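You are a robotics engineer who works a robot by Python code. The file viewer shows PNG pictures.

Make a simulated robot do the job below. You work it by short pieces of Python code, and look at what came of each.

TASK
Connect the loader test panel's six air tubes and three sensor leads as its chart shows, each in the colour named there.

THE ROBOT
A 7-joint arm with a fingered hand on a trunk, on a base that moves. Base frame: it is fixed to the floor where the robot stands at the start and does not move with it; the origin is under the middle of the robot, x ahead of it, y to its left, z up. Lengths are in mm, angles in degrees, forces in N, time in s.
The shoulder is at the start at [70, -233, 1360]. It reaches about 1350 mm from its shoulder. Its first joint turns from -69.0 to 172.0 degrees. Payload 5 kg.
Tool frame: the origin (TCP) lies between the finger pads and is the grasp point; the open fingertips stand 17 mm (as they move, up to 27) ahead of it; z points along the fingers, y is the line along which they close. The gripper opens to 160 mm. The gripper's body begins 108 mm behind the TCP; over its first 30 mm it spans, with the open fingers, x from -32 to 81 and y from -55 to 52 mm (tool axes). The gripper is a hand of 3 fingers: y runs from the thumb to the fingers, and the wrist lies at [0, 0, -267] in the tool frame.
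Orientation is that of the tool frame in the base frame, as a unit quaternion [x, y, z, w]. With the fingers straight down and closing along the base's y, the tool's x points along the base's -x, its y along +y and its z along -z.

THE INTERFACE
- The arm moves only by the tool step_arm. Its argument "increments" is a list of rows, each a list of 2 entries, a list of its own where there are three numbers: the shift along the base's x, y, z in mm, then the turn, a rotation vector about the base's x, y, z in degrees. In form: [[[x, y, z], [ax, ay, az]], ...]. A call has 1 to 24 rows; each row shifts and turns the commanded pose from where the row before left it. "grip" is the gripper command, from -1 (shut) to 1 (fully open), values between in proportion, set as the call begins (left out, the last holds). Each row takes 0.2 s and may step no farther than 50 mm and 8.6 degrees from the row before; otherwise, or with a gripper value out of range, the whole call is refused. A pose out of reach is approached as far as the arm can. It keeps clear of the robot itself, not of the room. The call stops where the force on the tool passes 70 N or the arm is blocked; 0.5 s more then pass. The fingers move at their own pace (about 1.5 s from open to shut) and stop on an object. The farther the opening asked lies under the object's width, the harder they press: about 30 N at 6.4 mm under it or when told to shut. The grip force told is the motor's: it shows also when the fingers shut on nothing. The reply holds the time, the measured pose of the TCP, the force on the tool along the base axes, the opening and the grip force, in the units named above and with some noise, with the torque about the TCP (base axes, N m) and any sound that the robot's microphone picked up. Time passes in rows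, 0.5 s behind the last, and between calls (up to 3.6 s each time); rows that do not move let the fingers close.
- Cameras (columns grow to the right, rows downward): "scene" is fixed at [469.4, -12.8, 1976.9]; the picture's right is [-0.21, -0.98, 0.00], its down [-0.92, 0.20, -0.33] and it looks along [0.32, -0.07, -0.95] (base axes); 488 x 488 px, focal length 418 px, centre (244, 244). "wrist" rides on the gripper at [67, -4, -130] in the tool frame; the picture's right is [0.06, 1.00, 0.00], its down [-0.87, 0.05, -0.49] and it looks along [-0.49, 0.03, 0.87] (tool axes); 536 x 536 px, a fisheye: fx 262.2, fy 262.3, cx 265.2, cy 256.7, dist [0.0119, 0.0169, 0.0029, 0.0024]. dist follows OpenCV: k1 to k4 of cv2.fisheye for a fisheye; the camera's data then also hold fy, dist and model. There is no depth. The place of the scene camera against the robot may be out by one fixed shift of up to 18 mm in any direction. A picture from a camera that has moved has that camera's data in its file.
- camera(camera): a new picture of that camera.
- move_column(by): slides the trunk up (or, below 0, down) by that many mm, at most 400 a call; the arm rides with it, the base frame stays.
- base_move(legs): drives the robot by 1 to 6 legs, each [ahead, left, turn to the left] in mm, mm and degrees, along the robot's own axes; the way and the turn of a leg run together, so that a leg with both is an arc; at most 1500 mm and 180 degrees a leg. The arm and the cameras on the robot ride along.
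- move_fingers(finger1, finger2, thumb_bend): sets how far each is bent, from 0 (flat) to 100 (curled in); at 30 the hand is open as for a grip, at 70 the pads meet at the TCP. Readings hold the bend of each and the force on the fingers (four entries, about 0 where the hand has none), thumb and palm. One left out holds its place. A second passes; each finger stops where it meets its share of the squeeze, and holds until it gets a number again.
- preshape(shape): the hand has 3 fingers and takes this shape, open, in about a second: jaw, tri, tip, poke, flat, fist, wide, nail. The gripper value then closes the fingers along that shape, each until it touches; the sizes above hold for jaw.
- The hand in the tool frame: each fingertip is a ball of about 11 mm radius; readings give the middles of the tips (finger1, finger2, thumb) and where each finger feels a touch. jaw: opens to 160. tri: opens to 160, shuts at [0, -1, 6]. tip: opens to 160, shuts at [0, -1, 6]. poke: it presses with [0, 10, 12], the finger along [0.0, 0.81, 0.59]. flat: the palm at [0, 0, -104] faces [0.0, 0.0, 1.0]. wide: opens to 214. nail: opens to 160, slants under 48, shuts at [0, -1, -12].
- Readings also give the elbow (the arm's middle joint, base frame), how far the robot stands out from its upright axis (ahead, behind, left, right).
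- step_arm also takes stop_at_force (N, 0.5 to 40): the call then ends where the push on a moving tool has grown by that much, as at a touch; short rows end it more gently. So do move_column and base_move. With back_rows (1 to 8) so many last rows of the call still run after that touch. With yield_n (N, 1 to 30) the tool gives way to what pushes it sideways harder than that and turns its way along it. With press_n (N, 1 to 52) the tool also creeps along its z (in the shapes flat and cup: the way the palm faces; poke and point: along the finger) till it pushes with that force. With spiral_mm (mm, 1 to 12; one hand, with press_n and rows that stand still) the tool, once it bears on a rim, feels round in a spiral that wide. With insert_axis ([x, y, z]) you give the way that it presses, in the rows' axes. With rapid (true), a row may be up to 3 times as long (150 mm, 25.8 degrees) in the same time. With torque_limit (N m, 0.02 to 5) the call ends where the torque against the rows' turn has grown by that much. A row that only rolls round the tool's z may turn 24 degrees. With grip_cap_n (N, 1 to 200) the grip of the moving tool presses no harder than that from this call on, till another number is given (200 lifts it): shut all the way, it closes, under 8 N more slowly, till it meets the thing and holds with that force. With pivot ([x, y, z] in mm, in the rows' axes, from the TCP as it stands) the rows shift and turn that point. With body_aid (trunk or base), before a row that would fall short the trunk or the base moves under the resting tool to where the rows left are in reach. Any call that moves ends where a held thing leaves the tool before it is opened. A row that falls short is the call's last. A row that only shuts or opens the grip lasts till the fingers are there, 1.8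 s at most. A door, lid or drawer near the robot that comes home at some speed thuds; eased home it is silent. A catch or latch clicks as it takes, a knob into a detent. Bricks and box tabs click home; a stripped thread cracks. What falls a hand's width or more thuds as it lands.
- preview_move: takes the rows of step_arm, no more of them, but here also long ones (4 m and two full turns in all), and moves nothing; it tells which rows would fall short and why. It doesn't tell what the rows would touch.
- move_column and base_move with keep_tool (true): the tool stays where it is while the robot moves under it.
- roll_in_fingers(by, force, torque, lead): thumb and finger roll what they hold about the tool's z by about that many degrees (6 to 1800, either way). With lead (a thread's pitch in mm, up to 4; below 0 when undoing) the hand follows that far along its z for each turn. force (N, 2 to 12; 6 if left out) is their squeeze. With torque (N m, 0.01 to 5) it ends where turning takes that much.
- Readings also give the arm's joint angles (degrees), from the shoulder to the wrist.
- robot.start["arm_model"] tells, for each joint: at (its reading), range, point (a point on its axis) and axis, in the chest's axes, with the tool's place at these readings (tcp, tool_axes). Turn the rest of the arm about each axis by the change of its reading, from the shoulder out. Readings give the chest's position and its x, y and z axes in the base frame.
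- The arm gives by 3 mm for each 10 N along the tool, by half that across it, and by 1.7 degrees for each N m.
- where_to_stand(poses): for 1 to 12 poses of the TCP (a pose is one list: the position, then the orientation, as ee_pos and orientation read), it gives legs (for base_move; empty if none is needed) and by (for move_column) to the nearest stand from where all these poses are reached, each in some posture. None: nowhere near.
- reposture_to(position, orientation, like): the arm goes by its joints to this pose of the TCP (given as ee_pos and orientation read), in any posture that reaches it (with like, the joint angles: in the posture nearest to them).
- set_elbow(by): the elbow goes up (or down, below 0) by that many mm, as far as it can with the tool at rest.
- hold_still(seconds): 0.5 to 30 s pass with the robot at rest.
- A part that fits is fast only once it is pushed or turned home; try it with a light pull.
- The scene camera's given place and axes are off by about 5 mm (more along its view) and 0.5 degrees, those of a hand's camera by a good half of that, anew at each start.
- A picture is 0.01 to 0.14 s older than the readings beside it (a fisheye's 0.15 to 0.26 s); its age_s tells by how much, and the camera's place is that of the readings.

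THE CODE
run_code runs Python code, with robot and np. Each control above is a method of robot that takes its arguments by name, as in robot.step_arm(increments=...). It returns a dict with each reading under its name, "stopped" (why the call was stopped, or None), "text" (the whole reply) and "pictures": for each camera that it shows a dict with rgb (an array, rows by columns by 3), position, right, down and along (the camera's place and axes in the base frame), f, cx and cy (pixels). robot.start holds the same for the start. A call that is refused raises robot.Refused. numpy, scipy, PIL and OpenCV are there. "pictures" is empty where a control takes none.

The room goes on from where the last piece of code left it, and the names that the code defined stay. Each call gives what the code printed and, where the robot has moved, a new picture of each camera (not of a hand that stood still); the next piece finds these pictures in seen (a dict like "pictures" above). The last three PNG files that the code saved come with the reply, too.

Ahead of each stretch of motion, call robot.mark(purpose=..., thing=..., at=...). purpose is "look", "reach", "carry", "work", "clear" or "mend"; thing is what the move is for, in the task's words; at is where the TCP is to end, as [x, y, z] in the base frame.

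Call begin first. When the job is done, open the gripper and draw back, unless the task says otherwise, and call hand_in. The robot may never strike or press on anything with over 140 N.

Request:
begin()

```text
The code runs in /workdir/runs/start0.
clock: 0.0
ee_pos: [481.5, -340.4, 1158.2]
orientation: [-0.001, 1.0, 0.001, -0.001]
contact_force: [0.1, -0.7, 0.4]
moment: [0.01, 0.01, 0.0]
opening: 159.9
grip_force: 0.0
shape: jaw
bend: [30.0, 30.0, 30.0]
finger forces: [0.1, 0.1, 0.0, 0.0, 0.0, 0.0]
fingertips: [[13.6, 90.0, 7.2], [-15.4, 89.9, 7.4], [0.1, -91.5, 5.5]]
joint angles: [-20.1, 132.0, 25.7, 142.0, -57.6, 22.3, 75.6]
elbow: [236.8, -642.9, 1711.7]
trunk travel left (down, up): [-750.0, 190.0]
robot x, y, heading: [-2.0, 0.5, -0.2]
stands out: [537.0, 280.0, 280.0, 743.0]
chest position: [2.6, -7.2, 1359.0]
chest axes: [[1.0, 0.0, -0.0026], [0.0, 1.0, 0.0047], [0.0026, -0.0047, 1.0]]
at 0 s; pictures: scene, wrist
```

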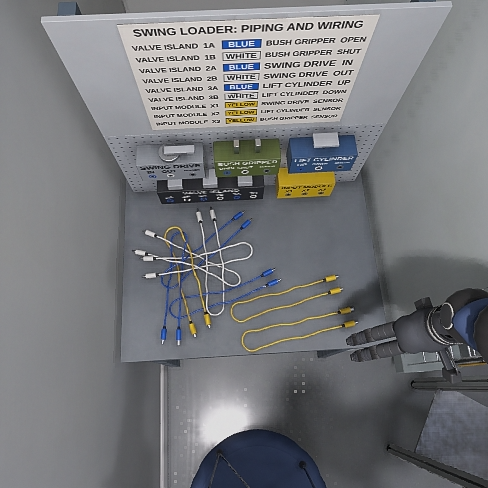

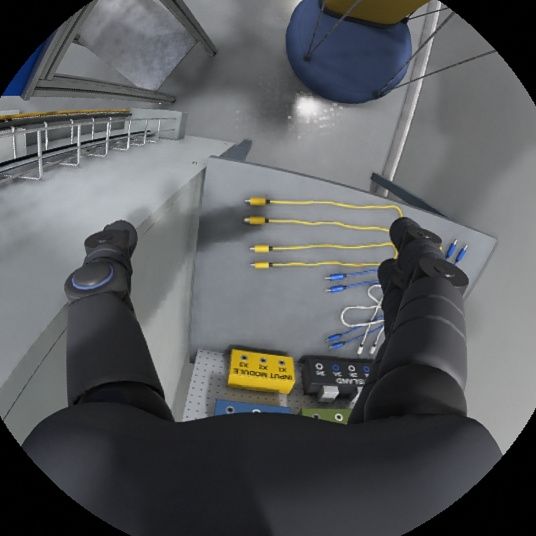

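```python
import cv2, json
from PIL import Image
print(robot.start.keys())
for k,v in robot.start.items():
    if k!='pictures': print(k, v)
for n,p in robot.start['pictures'].items():
    print(n,{k:(v if k!='rgb' else v.shape) for k,v in p.items()})
def crop(p,x0,y0,x1,y1,s,name):
    im=p['rgb'] if isinstance(p,dict) else p
    c=cv2.resize(im[y0:y1,x0:x1],None,fx=s,fy=s,interpolation=cv2.INTER_CUBIC)
    Image.fromarray(c).save(name)
S=robot.start['pictures']
crop(S['scene'],100,10,400,140,4,'a.png')
crop(S['scene'],120,130,380,215,5,'b.png')
crop(S['scene'],120,190,380,370,5,'c.png')
```

```text
dict_keys(['stopped', 'text', 'clock', 'ee_pos', 'orientation', 'contact_force', 'moment', 'opening', 'grip_force', 'shape', 'bend', 'finger forces', 'fingertips', 'joint angles', 'elbow', 'trunk travel left (down, up)', 'robot x, y, heading', 'stands out', 'chest position', 'chest axes', 'pictures', 'arm_model'])
stopped None
text clock: 0.0
ee_pos: [481.5, -340.4, 1158.2]
orientation: [-0.001, 1.0, 0.001, -0.001]
contact_force: [0.1, -0.7, 0.4]
moment: [0.01, 0.01, 0.0]
opening: 159.9
grip_force: 0.0
shape: jaw
bend: [30.0, 30.0, 30.0]
finger forces: [0.1, 0.1, 0.0, 0.0, 0.0, 0.0]
fingertips: [[13.6, 90.0, 7.2], [-15.4, 89.9, 7.4], [0.1, -91.5, 5.5]]
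joint angles: [-20.1, 132.0, 25.7, 142.0, -57.6, 22.3, 75.6]
elbow: [236.8, -642.9, 1711.7]
trunk travel left (down, up): [-750.0, 190.0]
robot x, y, heading: [-2.0, 0.5, -0.2]
stands out: [537.0, 280.0, 280.0, 743.0]
chest position: [2.6, -7.2, 1359.0]
chest axes: [[1.0, 0.0, -0.0026], [0.0, 1.0, 0.0047], [0.0026, -0.0047, 1.0]]
clock 0.0
ee_pos [481.5, -340.4, 1158.2]
orientation [-0.001, 1.0, 0.001, -0.001]
contact_force [0.1, -0.7, 0.4]
moment [0.01, 0.01, 0.0]
opening 159.9
grip_force 0.0
shape jaw
bend [30.0, 30.0, 30.0]
finger forces [0.1, 0.1, 0.0, 0.0, 0.0, 0.0]
fingertips [[13.6, 90.0, 7.2], [-15.4, 89.9, 7.4], [0.1, -91.5, 5.5]]
joint angles [-20.1, 132.0, 25.7, 142.0, -57.6, 22.3, 75.6]
elbow [236.8, -642.9, 1711.7]
trunk travel left (down, up) [-750.0, 190.0]
robot x, y, heading [-2.0, 0.5, -0.2]
stands out [537.0, 280.0, 280.0, 743.0]
chest position [2.6, -7.2, 1359.0]
chest axes [[1.0, 0.0, -0.0026], [0.0, 1.0, 0.0047], [0.0026, -0.0047, 1.0]]
arm_model {'at': [-20.1, 131.96, 25.75, 142.01, -57.57, 22.29, 75.63], 'range': [[-66.0, 170.0], [-23.0, 147.0], [-147.0, 147.0], [2.0, 144.0], [-84.0, 84.0], [-115.0, 115.0], [-172.0, 172.0]], 'point': [[66.5, -138.9, 1.4], [66.5, -226.9, 1.8], [104.9, -351.6, 108.2], [230.6, -631.9, 356.5], [437.9, -317.0, 158.4], [472.9, -326.6, 71.5], [473.1, -327.1, 16.5]], 'axis': [[0.0, -1.0, 0.0047], [-0.94, 0.0016, 0.3412], [0.2281, -0.7407, 0.632], [-0.1798, 0.6059, 0.775], [0.8946, -0.227, 0.385], [0.2489, 0.9685, -0.0073], [0.0041, -0.0086, -1.0]], 'slides': [False, False, False, False, False, False, False], 'tcp': [474.0, -328.9, -195.3], 'tool_axes': [[-1.0, 0.0006, -0.0041], [0.0006, 1.0, -0.0086], [0.0041, -0.0086, -1.0]]}
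scene {'position': array([ 469.4,  -12.8, 1976.9]), 'right': array([-0.2075, -0.9782,  0.    ]), 'down': array([-0.9247,  0.1962, -0.3264]), 'along': array([ 0.3193, -0.0677, -0.9452]), 'f': 417.5, 'cx': 244.0, 'cy': 244.0, 'age_s': 0.063, 'rgb': (488, 488, 3)}
wrist {'position': array([ 415.4, -344.8, 1285.9]), 'right': array([-6.170e-02,  9.981e-01,  6.000e-04]), 'down': array([0.8693, 0.0535, 0.4915]), 'along': array([ 0.4905,  0.0307, -0.871 ]), 'f': 262.2, 'cx': 265.2, 'cy': 256.7, 'fy': 262.3, 'dist': array([0.0119, 0.0169, 0.0029, 0.0024]), 'model': 'fisheye', 'age_s': 0.2, 'rgb': (536, 536, 3)}
at 0 s; pictures: a.png, b.png, c.png
```

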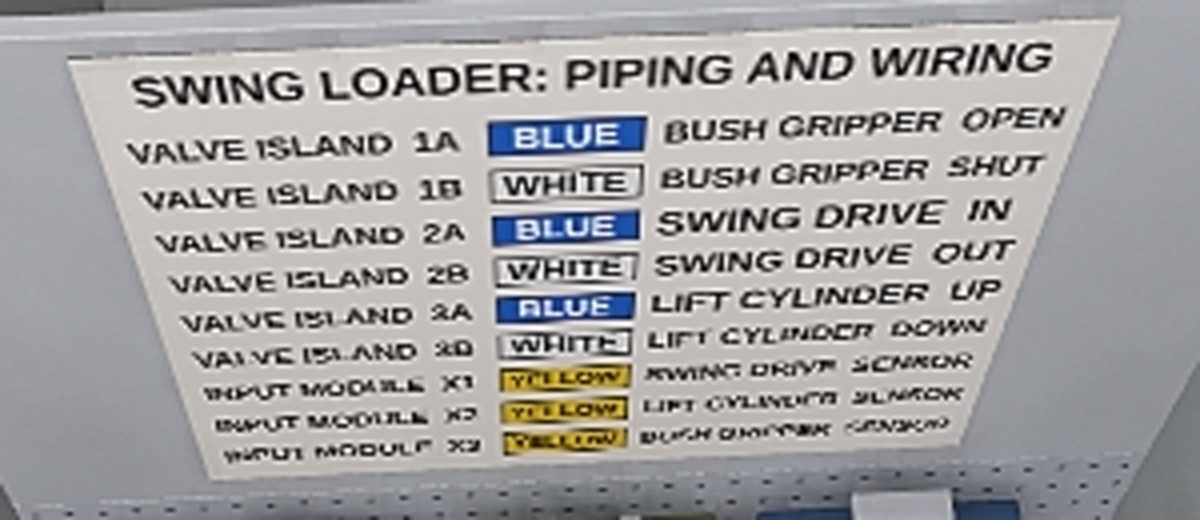

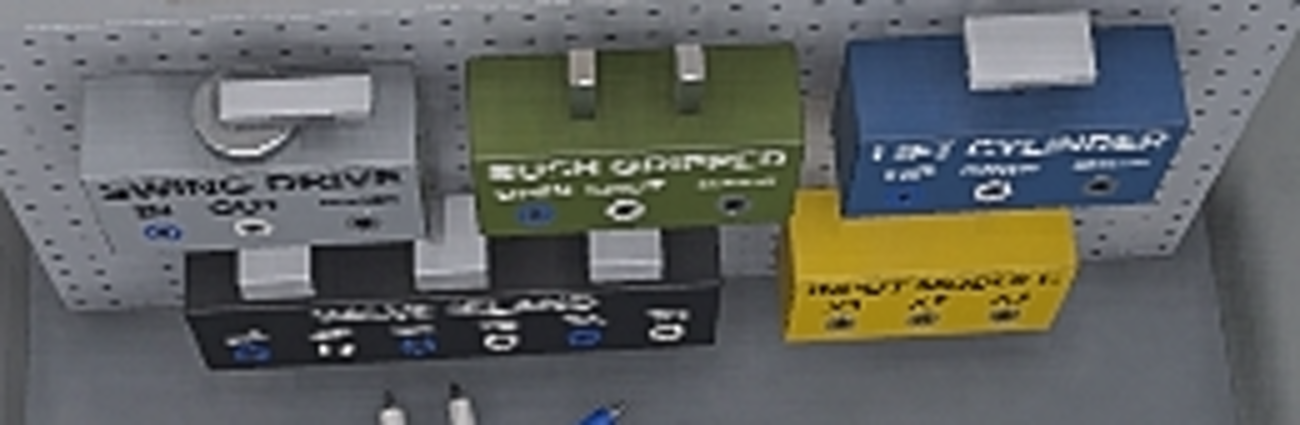

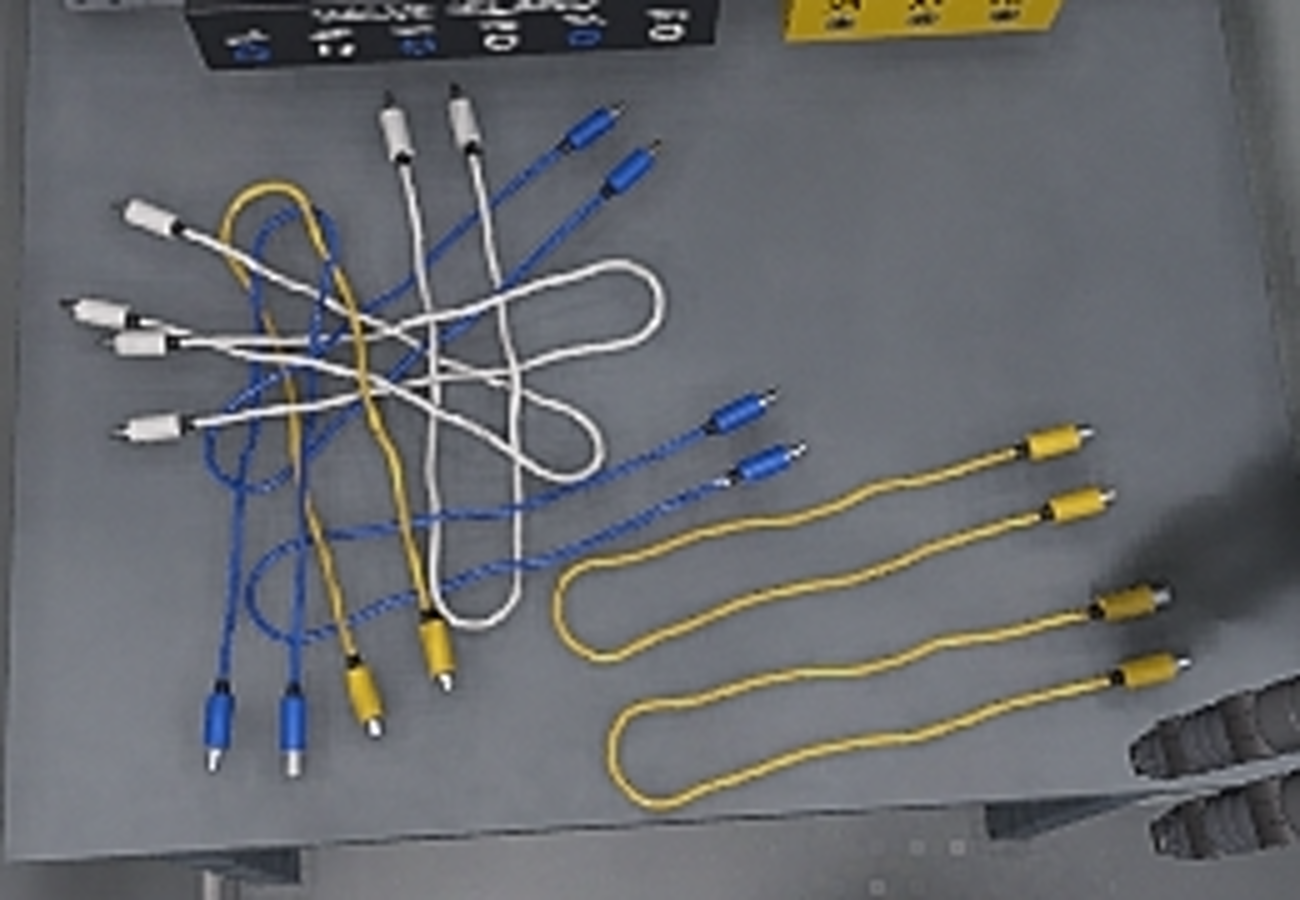

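```python
def grab(cam,n=6):
    ps=[robot.camera(camera=cam)['pictures'][cam] for i in range(n)]
    p=dict(ps[-1]); p['rgb']=np.clip(np.mean([q['rgb'].astype(float) for q in ps],0)+.5,0,255).astype(np.uint8)
    return p
sc0=grab('scene',10); wr0=grab('wrist',10)
def ray(p,u,v):
    if p.get('model')=='fisheye':
        K=np.array([[p['f'],0,p['cx']],[0,p['fy'],p['cy']],[0,0,1.]])
        xd=(u-p['cx'])/p['f']; yd=(v-p['cy'])/p['fy']; td=np.hypot(xd,yd); t=td; k=p['dist']
        for i in range(20):
            t=td/(1+k[0]*t**2+k[1]*t**4+k[2]*t**6+k[3]*t**8)
        s=np.sin(t)/max(td,1e-9)
        d=xd*s*p['right']+yd*s*p['down']+np.cos(t)*p['along']
    else:
        d=(u-p['cx'])/p['f']*p['right']+(v-p['cy'])/p['f']*p['down']+p['along']
    return np.array(p['position'],float), d/np.linalg.norm(d)
def proj(p,X):
    X=np.asarray(X,float)-p['position']
    x=X@p['right']; y=X@p['down']; z=X@p['along']
    if p.get('model')=='fisheye':
        r=np.hypot(x,y); t=np.arctan2(r,z); k=p['dist']
        td=t*(1+k[0]*t**2+k[1]*t**4+k[2]*t**6+k[3]*t**8)
        s=td/np.maximum(r,1e-9)
        return np.stack([p['cx']+p['f']*x*s,p['cy']+p['fy']*y*s],-1)
    return np.stack([p['cx']+p['f']*x/z,p['cy']+p['f']*y/z],-1)
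def tri(obs):
    A=np.zeros((3,3)); b=np.zeros(3); rs=[ray(*o) for o in obs]
    for o,d in rs:
        M=np.eye(3)-np.outer(d,d); A+=M; b+=M@o
    X=np.linalg.solve(A,b)
    return X,[float(np.linalg.norm(np.cross(X-o,d))) for o,d in rs]
def onz(p,u,v,z):
    o,d=ray(p,u,v); return o+d*(z-o[2])/d[2]
def gcrop(p,x0,y0,x1,y1,s,name,step=10):
    im=p['rgb'] if isinstance(p,dict) else p
    c=cv2.resize(im[y0:y1,x0:x1],None,fx=s,fy=s,interpolation=cv2.INTER_CUBIC).copy()
    for x in range((x0//step+1)*step,x1,step):
        X=int((x-x0+.5)*s); cv2.line(c,(X,0),(X,8),(255,0,0),1); cv2.putText(c,str(x),(X-12,20),0,0.4,(255,0,0),1)
    for y in range((y0//step+1)*step,y1,step):
        Y=int((y-y0+.5)*s); cv2.line(c,(0,Y),(8,Y),(255,0,0),1); cv2.putText(c,str(y),(10,Y+4),0,0.4,(255,0,0),1)
    Image.fromarray(c).save(name)
gcrop(wr0,180,170,400,430,5,'a.png')
gcrop(sc0,120,130,380,215,6,'b.png')
gcrop(sc0,120,195,290,355,8,'c.png')
```

```text
at 0 s; pictures: a.png, b.png, c.png
```

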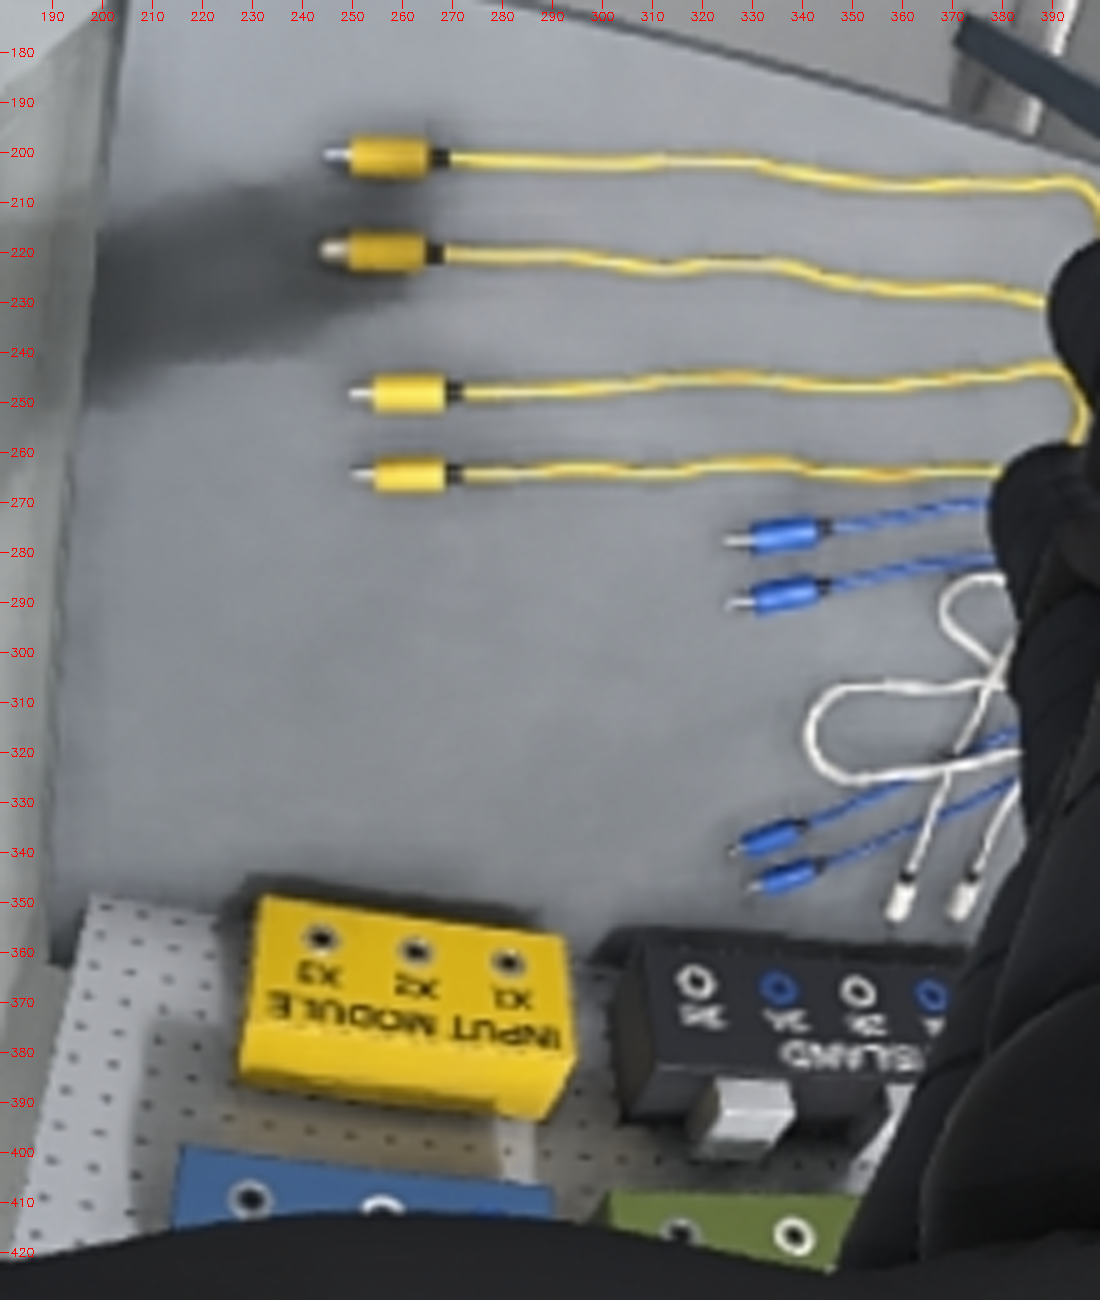

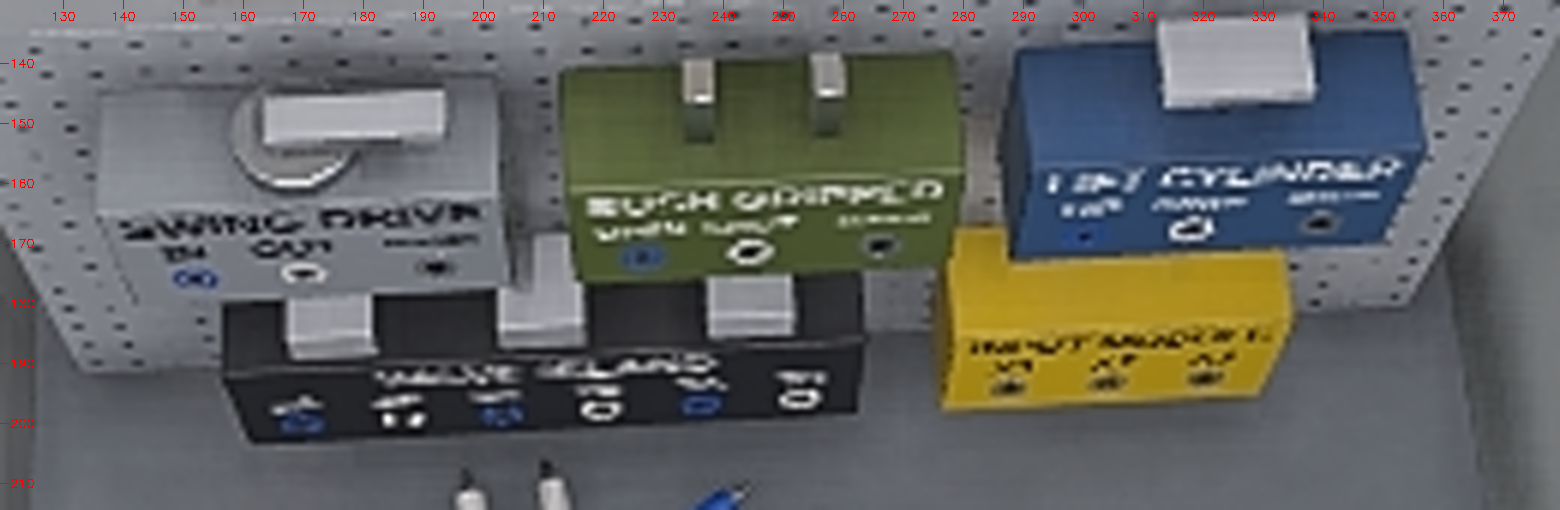

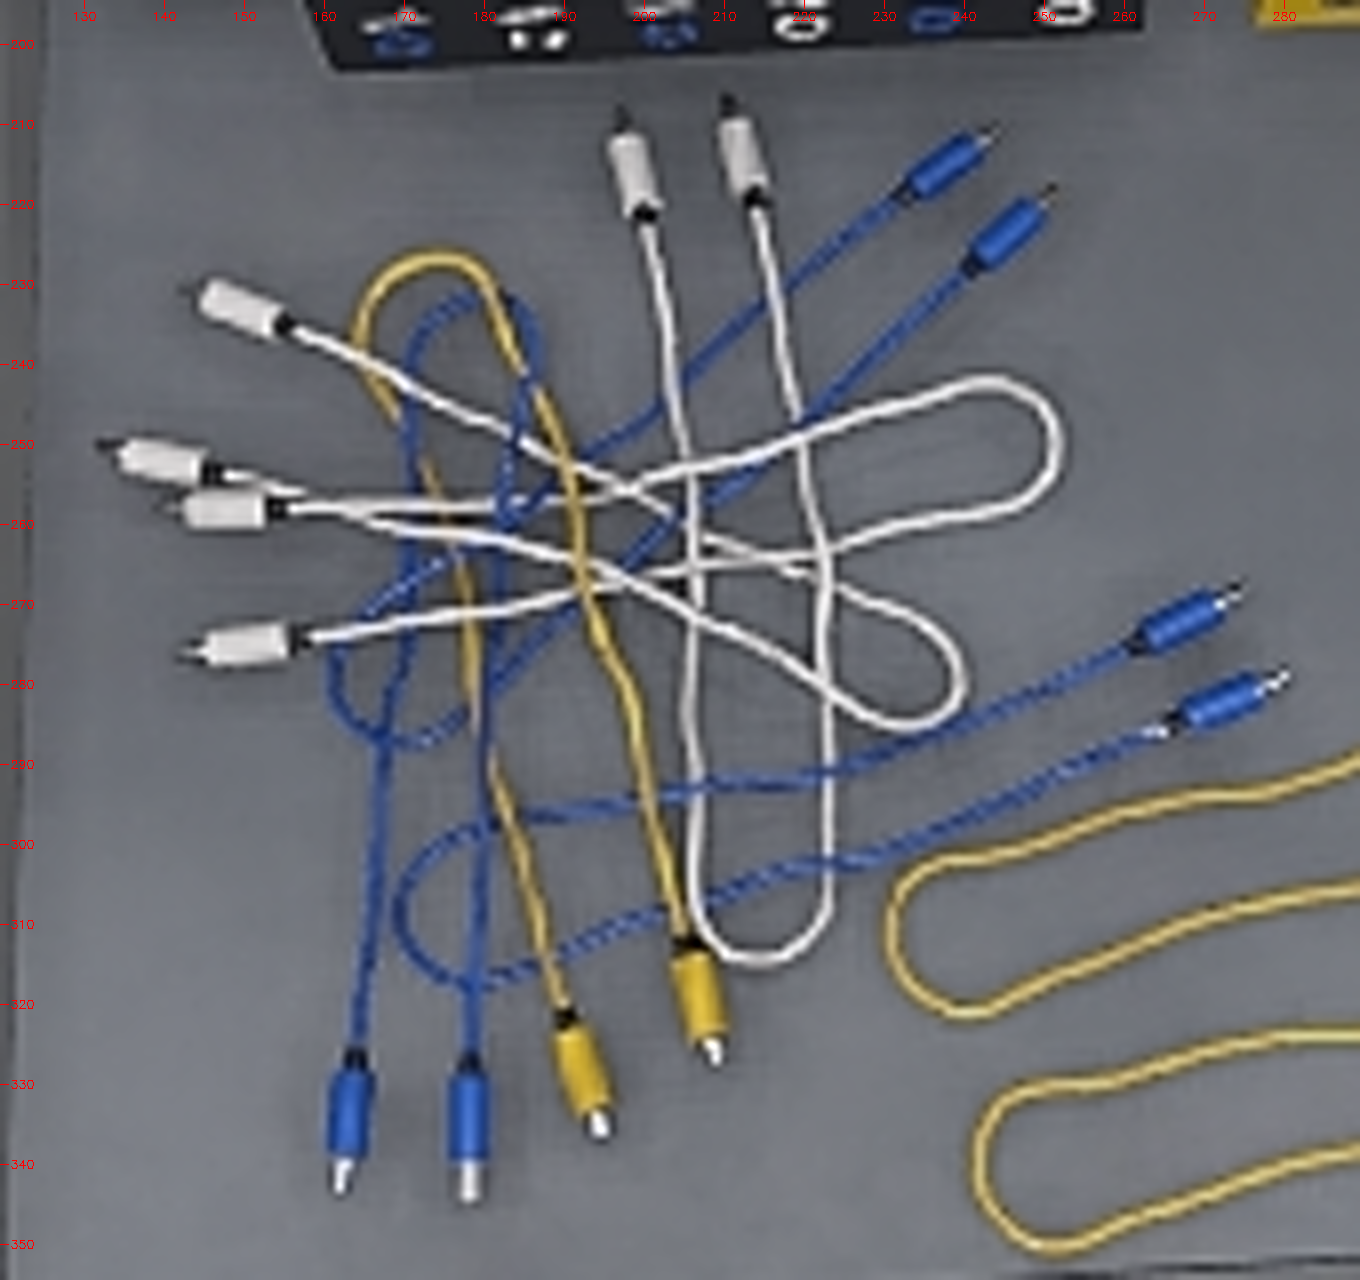

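```python
def px(X,Y,x0,y0,s): return (x0+(X+.5)/s-.5, y0+(Y+.5)/s-.5)
W=lambda X,Y:px(X,Y,180,170,5)
SB=lambda X,Y:px(X,Y,120,130,6)
SC=lambda X,Y:px(X,Y,120,190,5)
pairs={'y1':(W(390,156),SC(1150,670)),'y2':(W(386,252),SC(1127,602)),'y3':(W(410,394),SC(1076,505)),'y4':(W(410,474),SC(1054,441)),
'b1':(W(785,536),SC(762,463)),'b2':(W(785,597),SC(738,413)),'b3':(W(768,838),SC(631,171)),'b4':(W(785,878),SC(591,129)),
'w1':(W(900,902),SC(464,122)),'w2':(W(963,900),SC(395,131)),
'X3':(W(322,938),SB(1205,377)),'X2':(W(415,951),SB(1107,382)),'X1':(W(509,962),SB(1008,387)),
'3B':(W(697,981),SB(800,399)),'3A':(W(778,988),SB(700,405)),'2B':(W(857,992),SB(601,410)),'2A':(W(932,995),SB(502,415)),
'LS':(W(251,1198),SB(1320,222)),'GS':(W(680,1235),SB(879,245)),'Gshut':(W(793,1236),SB(750,251))}
np.set_printoptions(precision=1,suppress=True)
for k,(a,b) in pairs.items():
    X,e=tri([(wr0,*a),(sc0,*b)]); print(k,X,np.round(e,1))
```

```text
y1 [ 579.7 -349.9  756.1] [0.8 0.8]
y2 [ 621.1 -348.4  759. ] [2.1 2.1]
y3 [ 681.7 -333.2  771.7] [3.6 3.6]
y4 [ 721.2 -330.8  774.4] [3.9 3.9]
b1 [ 740.6 -154.8  784.3] [1.4 1.4]
b2 [ 772.7 -148.1  787.9] [2.3 2.3]
b3 [ 935.1 -119.7  792.4] [4.1 4.1]
b4 [ 967.1 -101.7  794. ] [4.6 4.6]
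w1 [985.4 -25.8 799.6] [4.3 4.3]
w2 [988.5  17.1 798.2] [3.7 3.7]
X3 [ 968.9 -359.9  841.4] [7.1 7.1]
X2 [ 976.9 -310.8  840.9] [6.8 6.8]
X1 [ 984.4 -260.6  841. ] [6. 6.]
3B [ 997.8 -155.4  844.2] [4.7 4.7]
3A [1005.1 -106.1  844.8] [5.1 5.1]
2B [1012.1  -56.7  845.3] [4.5 4.5]
2A [1018.8   -7.5  846.3] [3.8 3.8]
LS [ 959.7 -381.8 1003.5] [7.7 7.7]
GS [ 988.8 -186.7 1005.1] [5.9 5.9]
Gshut [ 997.1 -129.9 1005.6] [5. 5.]
at 0 s; pictures: none, as the robot has not moved
```

```python
import time
from scipy.spatial.transform import Rotation as Rot, Slerp
from scipy.optimize import least_squares
def Rtool(yaw,tilt):
    # plug direction = yaw (deg about z), tool leaned back by tilt; camera behind
    t=np.radians(tilt)
    R0=np.array([[-np.cos(t),0,-np.sin(t)],[0,1,0],[np.sin(t),0,-np.cos(t)]]).T
    return Rot.from_euler('z',yaw,degrees=True).as_matrix()@R0
last=dict(robot.start)
def pose(r=None):
    r=r or last
    return np.array(r['ee_pos'],float), Rot.from_quat(r['orientation']).as_matrix()
def prev(wps):
    p,R=pose(); rows=[]
    for q,Q in wps:
        rows.append([list(map(float,np.array(q)-p)),list(map(float,Rot.from_matrix(Q@R.T).as_rotvec(degrees=True)))]); p=np.array(q,float);R=Q
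    return robot.preview_move(increments=rows)
for name,w in {
 'y4':[([720,-330,880],Rtool(-50,20)),([720,-330,785],Rtool(-93,32)),([850,-330,860],Rtool(-50,32)),([960,-310,840],Rtool(-9,32))],
 'left':[([720,-100,950],Rtool(20,20)),([850,200,785],Rtool(75,32)),([850,100,880],Rtool(30,32)),([1000,90,840],Rtool(-9,32))],
 'back':[([620,-100,950],Rtool(80,10)),([660,150,785],Rtool(170,32)),([750,100,900],Rtool(80,32)),([1000,90,840],Rtool(-9,32)),([1000,90,1003],Rtool(-9,32))],
 }.items():
    print(name,prev(w)['text'])
```

```text
y4 would fall short: row 1, 2, 3, 4 (row 1: joint 1, 2 at its end (1 is at the shoulder); short by 9.0 mm and 1.0 degrees; another posture of the arm reaches the last pose; with body_aid the robot looks for a place from which the rows are in reach)
fingertips at the last pose, as now bent (base frame): [[963.0, -218.0, 827.0], [988.0, -222.0, 843.0], [945.0, -399.0, 837.0]]
left would fall short: row 1, 2, 3, 4 (row 1: joint 1, 2 at its end (1 is at the shoulder); short by 36.0 mm and 2.0 degrees; another posture of the arm reaches the last pose; with body_aid the robot looks for a place from which the rows are in reach)
fingertips at the last pose, as now bent (base frame): [[1003.0, 182.0, 827.0], [1028.0, 178.0, 843.0], [985.0, 1.0, 837.0]]
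back would fall short: row 2, 3, 4, 5 (row 2: joint 1, 2 at its end (1 is at the shoulder); short by 305.0 mm and 92.0 degrees; another posture of the arm reaches the last pose; with body_aid the robot looks for a place from which the rows are in reach)
fingertips at the last pose, as now bent (base frame): [[1003.0, 182.0, 990.0], [1028.0, 178.0, 1006.0], [985.0, 1.0, 1000.0]]
at 0 s; pictures: scene, wrist
```

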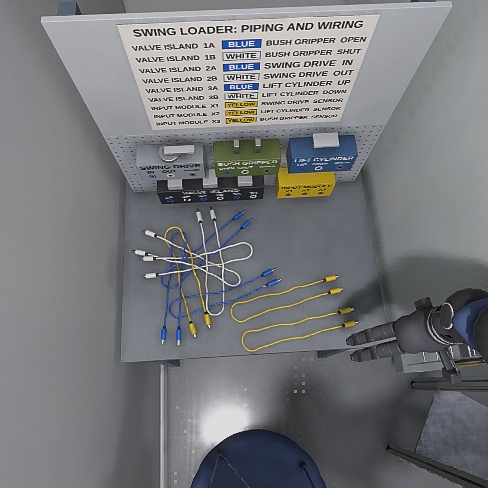

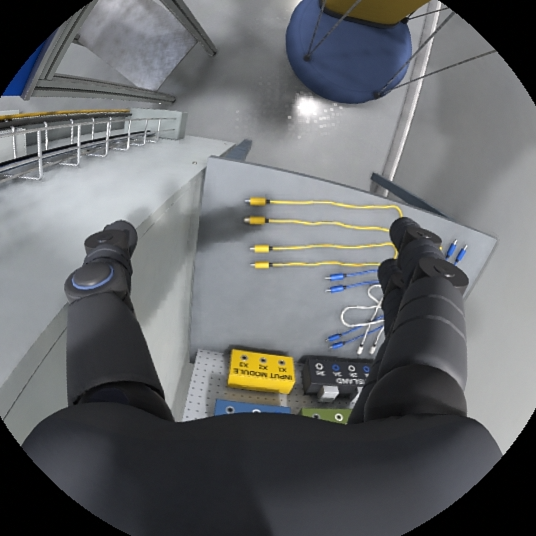

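```python
AM=robot.start['arm_model']
q0=np.array(AM['at']); LIM=np.array(AM['range']); PT=np.array(AM['point']); AX=np.array(AM['axis']); AX/=np.linalg.norm(AX,axis=1)[:,None]
TCP0=np.array(AM['tcp']); RT0=np.array(AM['tool_axes']).T
U,_,Vt=np.linalg.svd(RT0); RT0=U@Vt
CH0=np.array(robot.start['chest position']); CR0=np.array(robot.start['chest axes']).T
def rotm(a,t):
    K=np.array([[0,-a[2],a[1]],[a[2],0,-a[0]],[-a[1],a[0],0]]); return np.eye(3)+np.sin(t)*K+(1-np.cos(t))*K@K
def fk(q,ch=CH0,cr=CR0,full=False):
    R=cr.copy(); t=np.array(ch,float); pts=[];axs=[]
    for i in range(7):
        pts.append(R@PT[i]+t); axs.append(R@AX[i])
        Ri=rotm(AX[i],np.radians(q[i]-q0[i])); t=t+R@(PT[i]-Ri@PT[i]); R=R@Ri
    p=R@TCP0+t; Q=R@RT0
    return (p,Q,np.array(pts),np.array(axs)) if full else (p,Q)
print(fk(q0,full=True)[0],fk(q0,full=True)[2])
MID=LIM.mean(1); HALF=(LIM[:,1]-LIM[:,0])/2
def ik(p,R,qi,ch=CH0,cr=CR0,it=80,null=0.1):
    q=np.array(qi,float)
    for k in range(it):
        a,A,pts,axs=fk(q,ch,cr,True)
        e=np.r_[p-a,Rot.from_matrix(R@A.T).as_rotvec()*300]
        J=np.r_[np.cross(axs,a-pts).T,axs.T*300]
        Jp=J.T@np.linalg.inv(J@J.T+100*np.eye(6))
        x=(q-MID)/HALF
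        g=-x**5*null*(k<it-8)
        dq=Jp@e+(np.eye(7)-Jp@J)@g
        dq*=min(1,0.3/np.abs(dq).max())
        q=np.clip(q+np.degrees(dq),LIM[:,0],LIM[:,1])
    a,A,pts,axs=fk(q,ch,cr,True)
    return q,np.linalg.norm(p-a)+Rot.from_matrix(R@A.T).magnitude()*300,pts
keyposes={'yR':([720,-330,785],Rtool(-93,32)),'yR2':([580,-350,785],Rtool(-93,32)),'X3':([950,-360,840],Rtool(-9,32)),'1A':([1010,90,840],Rtool(-9,32)),'up':([1010,130,1003],Rtool(-9,32)),'upR':([940,-380,1003],Rtool(-9,32)),
'wL':([880,200,785],Rtool(75,32)),'wL2':([820,200,785],Rtool(85,32)),'back':([650,130,785],Rtool(170,32)),'back2':([680,0,785],Rtool(180,32)),'b':([750,-150,785],Rtool(-80,32))}
rng=np.random.default_rng(0)
for dz in (0,-200):
  print('dz',dz)
  for k,(p,R) in keyposes.items():
    sols=[]
    for s in range(10):
        qi=q0 if s==0 else MID+HALF*rng.uniform(-.7,.7,7)
        q,e,pts=ik(np.array(p,float),R,qi,CH0+[0,0,dz],null=0.5)
        if e<2 and not any(np.abs(q-u[0]).max()<25 for u in sols): sols.append((q,pts[3]))
    print(k)
    for q,el in sols: print('   ',q.round(0),'elbow',el.round(0),'margin',np.min(HALF-np.abs(q-MID)).round(0))
```

```text
[ 476.1 -335.2 1160.9] [[  69.1 -146.1 1359.6]
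 [  69.1 -234.1 1359.6]
 [ 107.8 -359.3 1465.3]
 [ 234.1 -640.8 1711.9]
 [ 440.9 -324.9 1514.8]
 [ 475.7 -334.1 1427.7]
 [ 475.7 -334.4 1372.7]]
dz 0
yR
    [  92.   25. -129.   94.  -82.  -10.  165.] elbow [ 593. -441. 1357.] margin 2.0
yR2
X3
    [ 67.  48. -79.  88. -57. -37.  35.] elbow [ 445. -624. 1205.] margin 27.0
    [ 24.   5.   8.  92. -11. -85. -78.] elbow [ 335. -287.  866.] margin 28.0
1A
    [ 51.   2. -44.  66. -53. -76.  11.] elbow [ 522. -227. 1025.] margin 25.0
    [ 65.   6. -68.  62. -67. -57.  42.] elbow [ 584. -256. 1132.] margin 17.0
up
    [  94.    2. -104.   66.  -70.  -21.   73.] elbow [ 631. -212. 1393.] margin 14.0
    [ 49.  -7. -39.  75.  19. -96. -62.] elbow [ 507. -146. 1017.] margin 16.0
upR
    [-61. 142.  35.  98. -38. -11.  65.] elbow [ 479. -567. 1555.] margin 5.0
    [ 90.  51. -94.  96. -65. -26.  48.] elbow [ 448. -650. 1353.] margin 19.0
    [  32.    5.    8.  100.    2. -101.  -92.] elbow [ 398. -290.  907.] margin 14.0
wL
    [ 67.  13. -84.  70. -53.  -8. -28.] elbow [ 583. -326. 1150.] margin 31.0
wL2
    [ 68.  15. -87.  77. -54.  -4. -32.] elbow [ 581. -348. 1156.] margin 30.0
back
    [  86.    3. -118.   74.  -66.   36.  -98.] elbow [ 629. -228. 1304.] margin 18.0
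back2
    [  90.    8. -125.   75.  -69.   38. -115.] elbow [ 630. -279. 1335.] margin 15.0
b
dz -200
yR
    [ 114.   24. -136.  106.  -82.    5.  166.] elbow [ 560. -436. 1347.] margin 2.0
yR2
X3
    [-59. 142.  38.  98. -42. -10.  66.] elbow [ 479. -558. 1369.] margin 5.0
    [  35.    6.    4.  100.    5. -103.  -92.] elbow [ 421. -297.  725.] margin 12.0
    [ 95.  49. -98.  95. -66. -23.  51.] elbow [ 464. -634. 1188.] margin 18.0
1A
    [  99.    5. -106.   71.  -70.  -18.   75.] elbow [ 627. -249. 1234.] margin 14.0
    [  49.   -5.  -36.   79.   18. -100.  -65.] elbow [ 513. -167.  820.] margin 15.0
up
    [ 113.   -0. -111.   68.  -72.   -2.   77.] elbow [ 593. -195. 1363.] margin 12.0
    [  61.   -9.  -34.   77.   15. -109.  -63.] elbow [ 564. -123.  916.] margin 6.0
upR
    [-48. 140.  41.  99. -51.  -0.  63.] elbow [ 416. -579. 1438.] margin 7.0
    [ 114.   49. -107.   96.  -71.  -11.   55.] elbow [ 435. -635. 1307.] margin 13.0
wL
    [ 86.  16. -91.  81. -55.   2. -10.] elbow [ 618. -353. 1117.] margin 29.0
wL2
back
    [ 103.    6. -118.   86.  -64.   47.  -89.] elbow [ 621. -255. 1270.] margin 20.0
back2
    [ 107.   10. -127.   87.  -68.   50. -109.] elbow [ 609. -300. 1304.] margin 16.0
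b
    [ 113.    7. -132.  101.  -80.    8.  164.] elbow [ 596. -279. 1351.] margin 4.0
at 0 s; pictures: none, as the robot has not moved
```

```python
def enh(im,lo=None,hi=None):
    im=im.astype(float); lo=lo or 0; hi=hi or 255
    return np.clip((im-lo)/(hi-lo)*255,0,255).astype(np.uint8)
gcrop(enh(sc0['rgb'],30,190),0,0,488,488,2.5,'a.png',40)
gcrop(enh(wr0['rgb'],30,220),0,0,536,440,2.5,'b.png',40)
for uv in [(163,370),(163,480),(255,430),(200,465),(325,480),(400,455),(488,480)]:
    print(uv,onz(sc0,*uv,0))
for uv in [(122,361),(126,180),(388,305),(362,180),(300,351)]:
    print('table',uv,onz(sc0,*uv,770))
for uv in [(385,190),(425,20),(208,157),(497,238),(190,360)]:
    print('w',uv,onz(wr0,*uv,0),onz(wr0,*uv,770))
```

```text
(163, 370) [621.9 330.6   0. ]
(163, 480) [183.9 394.9   0. ]
(255, 430) [291.5 -23.8   0. ]
(200, 465) [207.1 233.4   0. ]
(325, 480) [  43.  -269.3    0. ]
(400, 455) [  67.7 -607.7    0. ]
(488, 480) [ -98.8 -937.6   -0. ]
table (122, 361) [610.  305.2 770. ]
table (126, 180) [1170.1  228.1  770. ]
table (388, 305) [ 606.3 -470.4  770. ]
table (362, 180) [1011.9 -517.4  770. ]
table (300, 351) [ 533.3 -187.1  770. ]
w (385, 190) [692.6 313.3   0. ] [526.6 -80.8 770. ]
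w (425, 20) [-250.   406.5    0. ] [148.4 -43.4 770. ]
w (208, 157) [ 598.8 -612.8    0. ] [ 489.  -452.3  770. ]
w (497, 238) [ 885.3 1341.3    0. ] [603.9 331.7 770. ]
w (190, 360) [2126.3 -843.1    0. ] [1101.8 -544.7  770. ]
at 0 s; pictures: a.png, b.png
```

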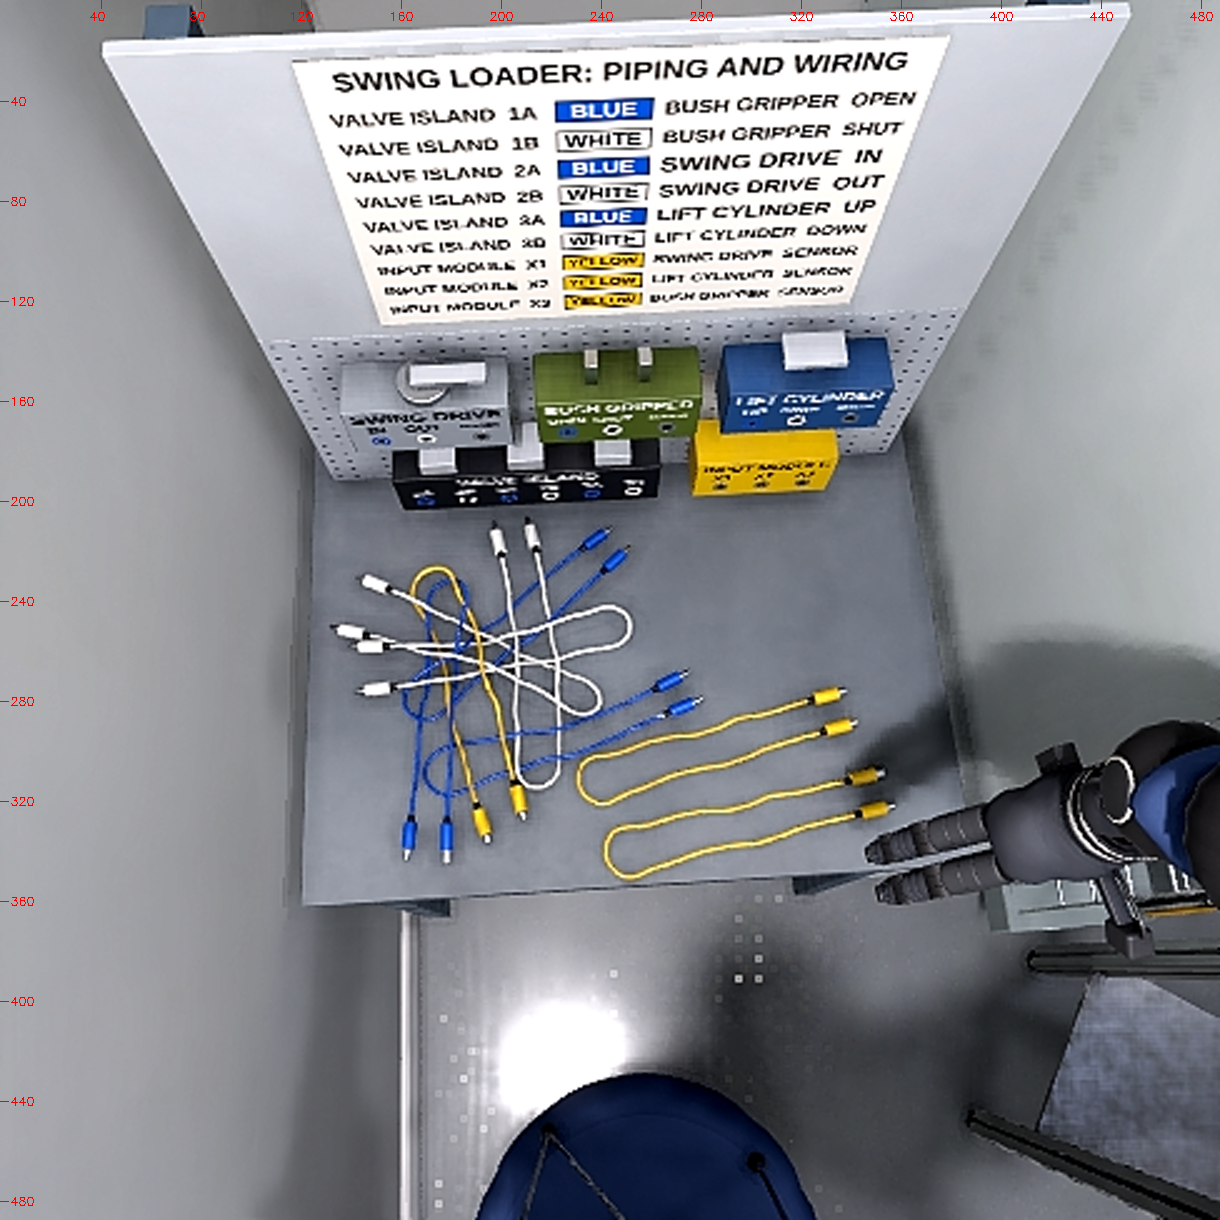

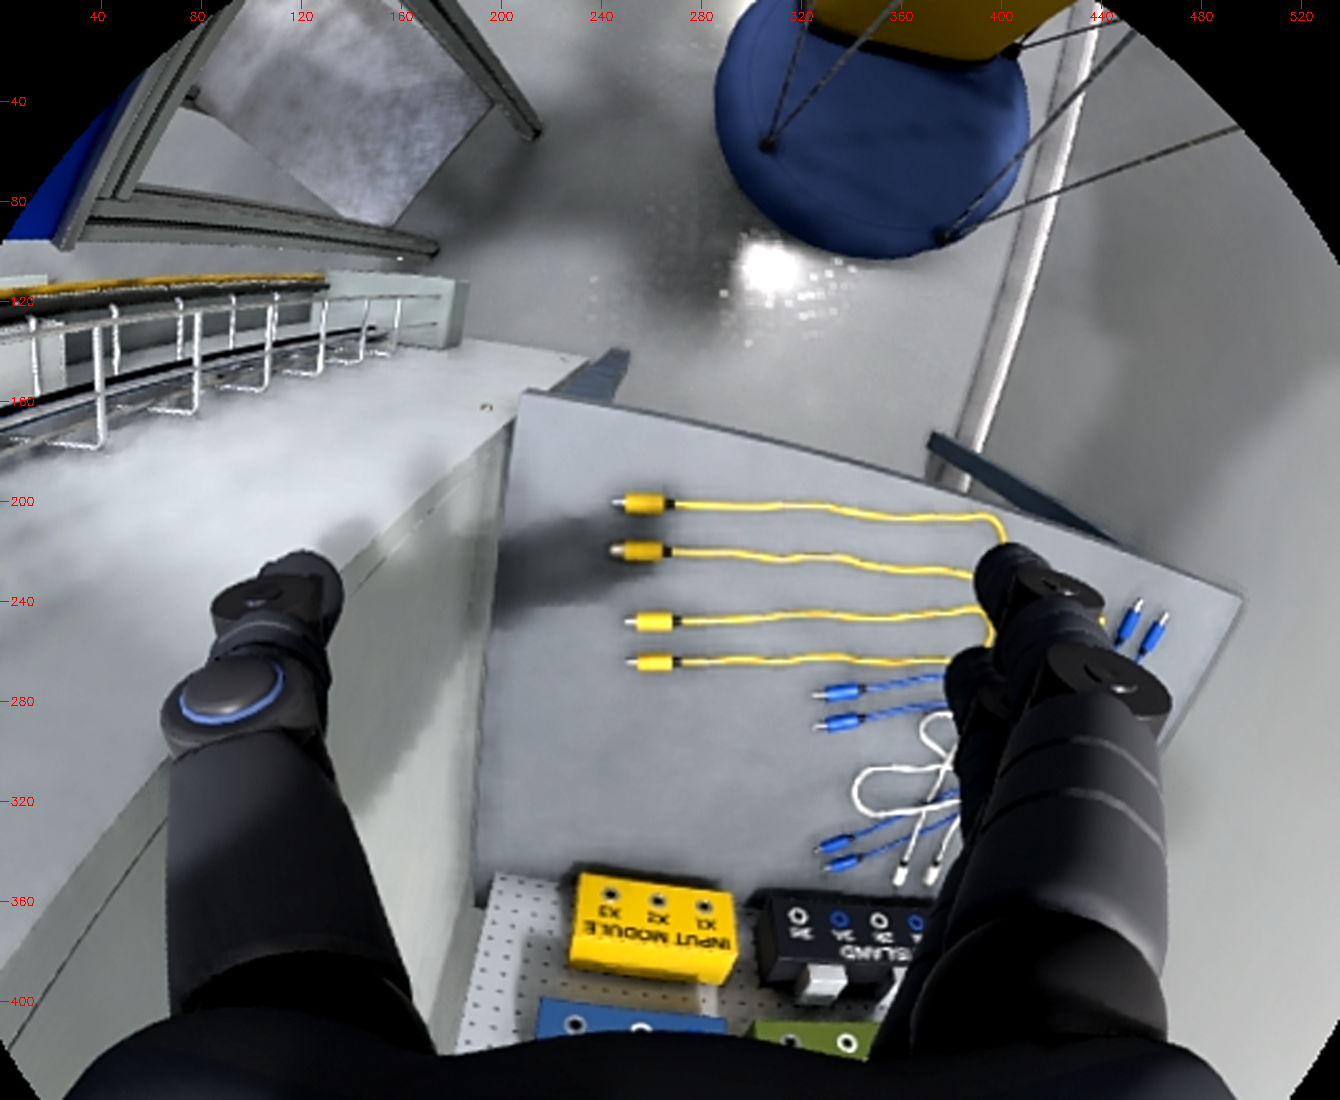

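```python
for n,uv in {'corner':(236,143),'front face floor':(185,136),'tray foot a':(183,138),'tray foot b':(186,113),'tray c':(176,112),'standleg1':(176,100),'standleg2':(215,52),'tableleg':(247,141)}.items():
    print(n,onz(wr0,*uv,0))
# azimuths of vertical edges seen from the wrist camera and the scene camera
for uv in [(236,143),(200,175),(140,235),(65,305),(0,392)]:
    o,d=ray(wr0,*uv); print('edge',np.degrees(np.arctan2(d[1],d[0])).round(1),np.degrees(np.arcsin(d[2])).round(1))
for uv in [(160,118),(110,118),(78,126),(39,133),(39,177),(76,165),(107,155),(130,112),(0,118),(0,165),(25,97),(0,95),(50,30)]:
    o,d=ray(wr0,*uv); print('tray/stand',uv,np.degrees(np.arctan2(d[1],d[0])).round(1),np.degrees(np.arcsin(d[2])).round(1))
for uv in [(398,372),(396,355),(411,384),(388,446),(488,385)]:
    o,d=ray(sc0,*uv); print('scene',uv,onz(sc0,*uv,0),np.degrees(np.arctan2(d[1],d[0])).round(1))
r=robot.preview_move(increments=[[[0,0,-10],[0,0,0]]]); print({k:v for k,v in r.items() if k!='pictures'})
```

```text
corner [ 526.7 -476.9    0. ]
front face floor [ 493.2 -728.9    0. ]
tray foot a [ 503.  -739.2    0. ]
tray foot b [ 379.6 -723.9    0. ]
tray c [ 372.5 -774.5    0. ]
standleg1 [ 313.1 -774.9    0. ]
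standleg2 [  83.8 -594.2   -0. ]
tableleg [ 514.9 -424.7    0. ]
edge -49.9 -82.3
edge -48.3 -72.1
edge -47.8 -54.2
edge -50.4 -32.8
edge -50.1 -12.1
tray/stand (160, 118) -92.0 -68.2
tray/stand (110, 118) -93.0 -58.1
tray/stand (78, 126) -91.4 -51.7
tray/stand (39, 133) -91.1 -44.1
tray/stand (39, 177) -80.1 -42.3
tray/stand (76, 165) -79.7 -50.0
tray/stand (107, 155) -79.6 -56.5
tray/stand (130, 112) -95.1 -62.1
tray/stand (0, 118) -95.9 -37.3
tray/stand (0, 165) -85.8 -35.9
tray/stand (25, 97) -100.2 -41.8
tray/stand (0, 95) -100.8 -37.4
tray/stand (50, 30) -116.6 -44.0
scene (398, 372) [ 392.3 -709.5    0. ] -96.3
scene (396, 355) [ 465.4 -724.8    0. ] -90.3
scene (411, 384) [ 331.1 -749.8    0. ] -100.6
scene (388, 446) [ 111.6 -568.6    0. ] -122.8
scene (488, 385) [  255.4 -1086.3     0. ] -101.3
{'stopped': None, 'text': 'every row is in reach\nfingertips at the last pose, as now bent (base frame): [[464.0, -248.0, 1142.0], [494.0, -248.0, 1142.0], [479.0, -430.0, 1144.0]]', 'every row is in reach': '', 'fingertips at the last pose, as now bent (base frame)': [[464.0, -248.0, 1142.0], [494.0, -248.0, 1142.0], [479.0, -430.0, 1144.0]]}
at 0 s; pictures: scene, wrist
```

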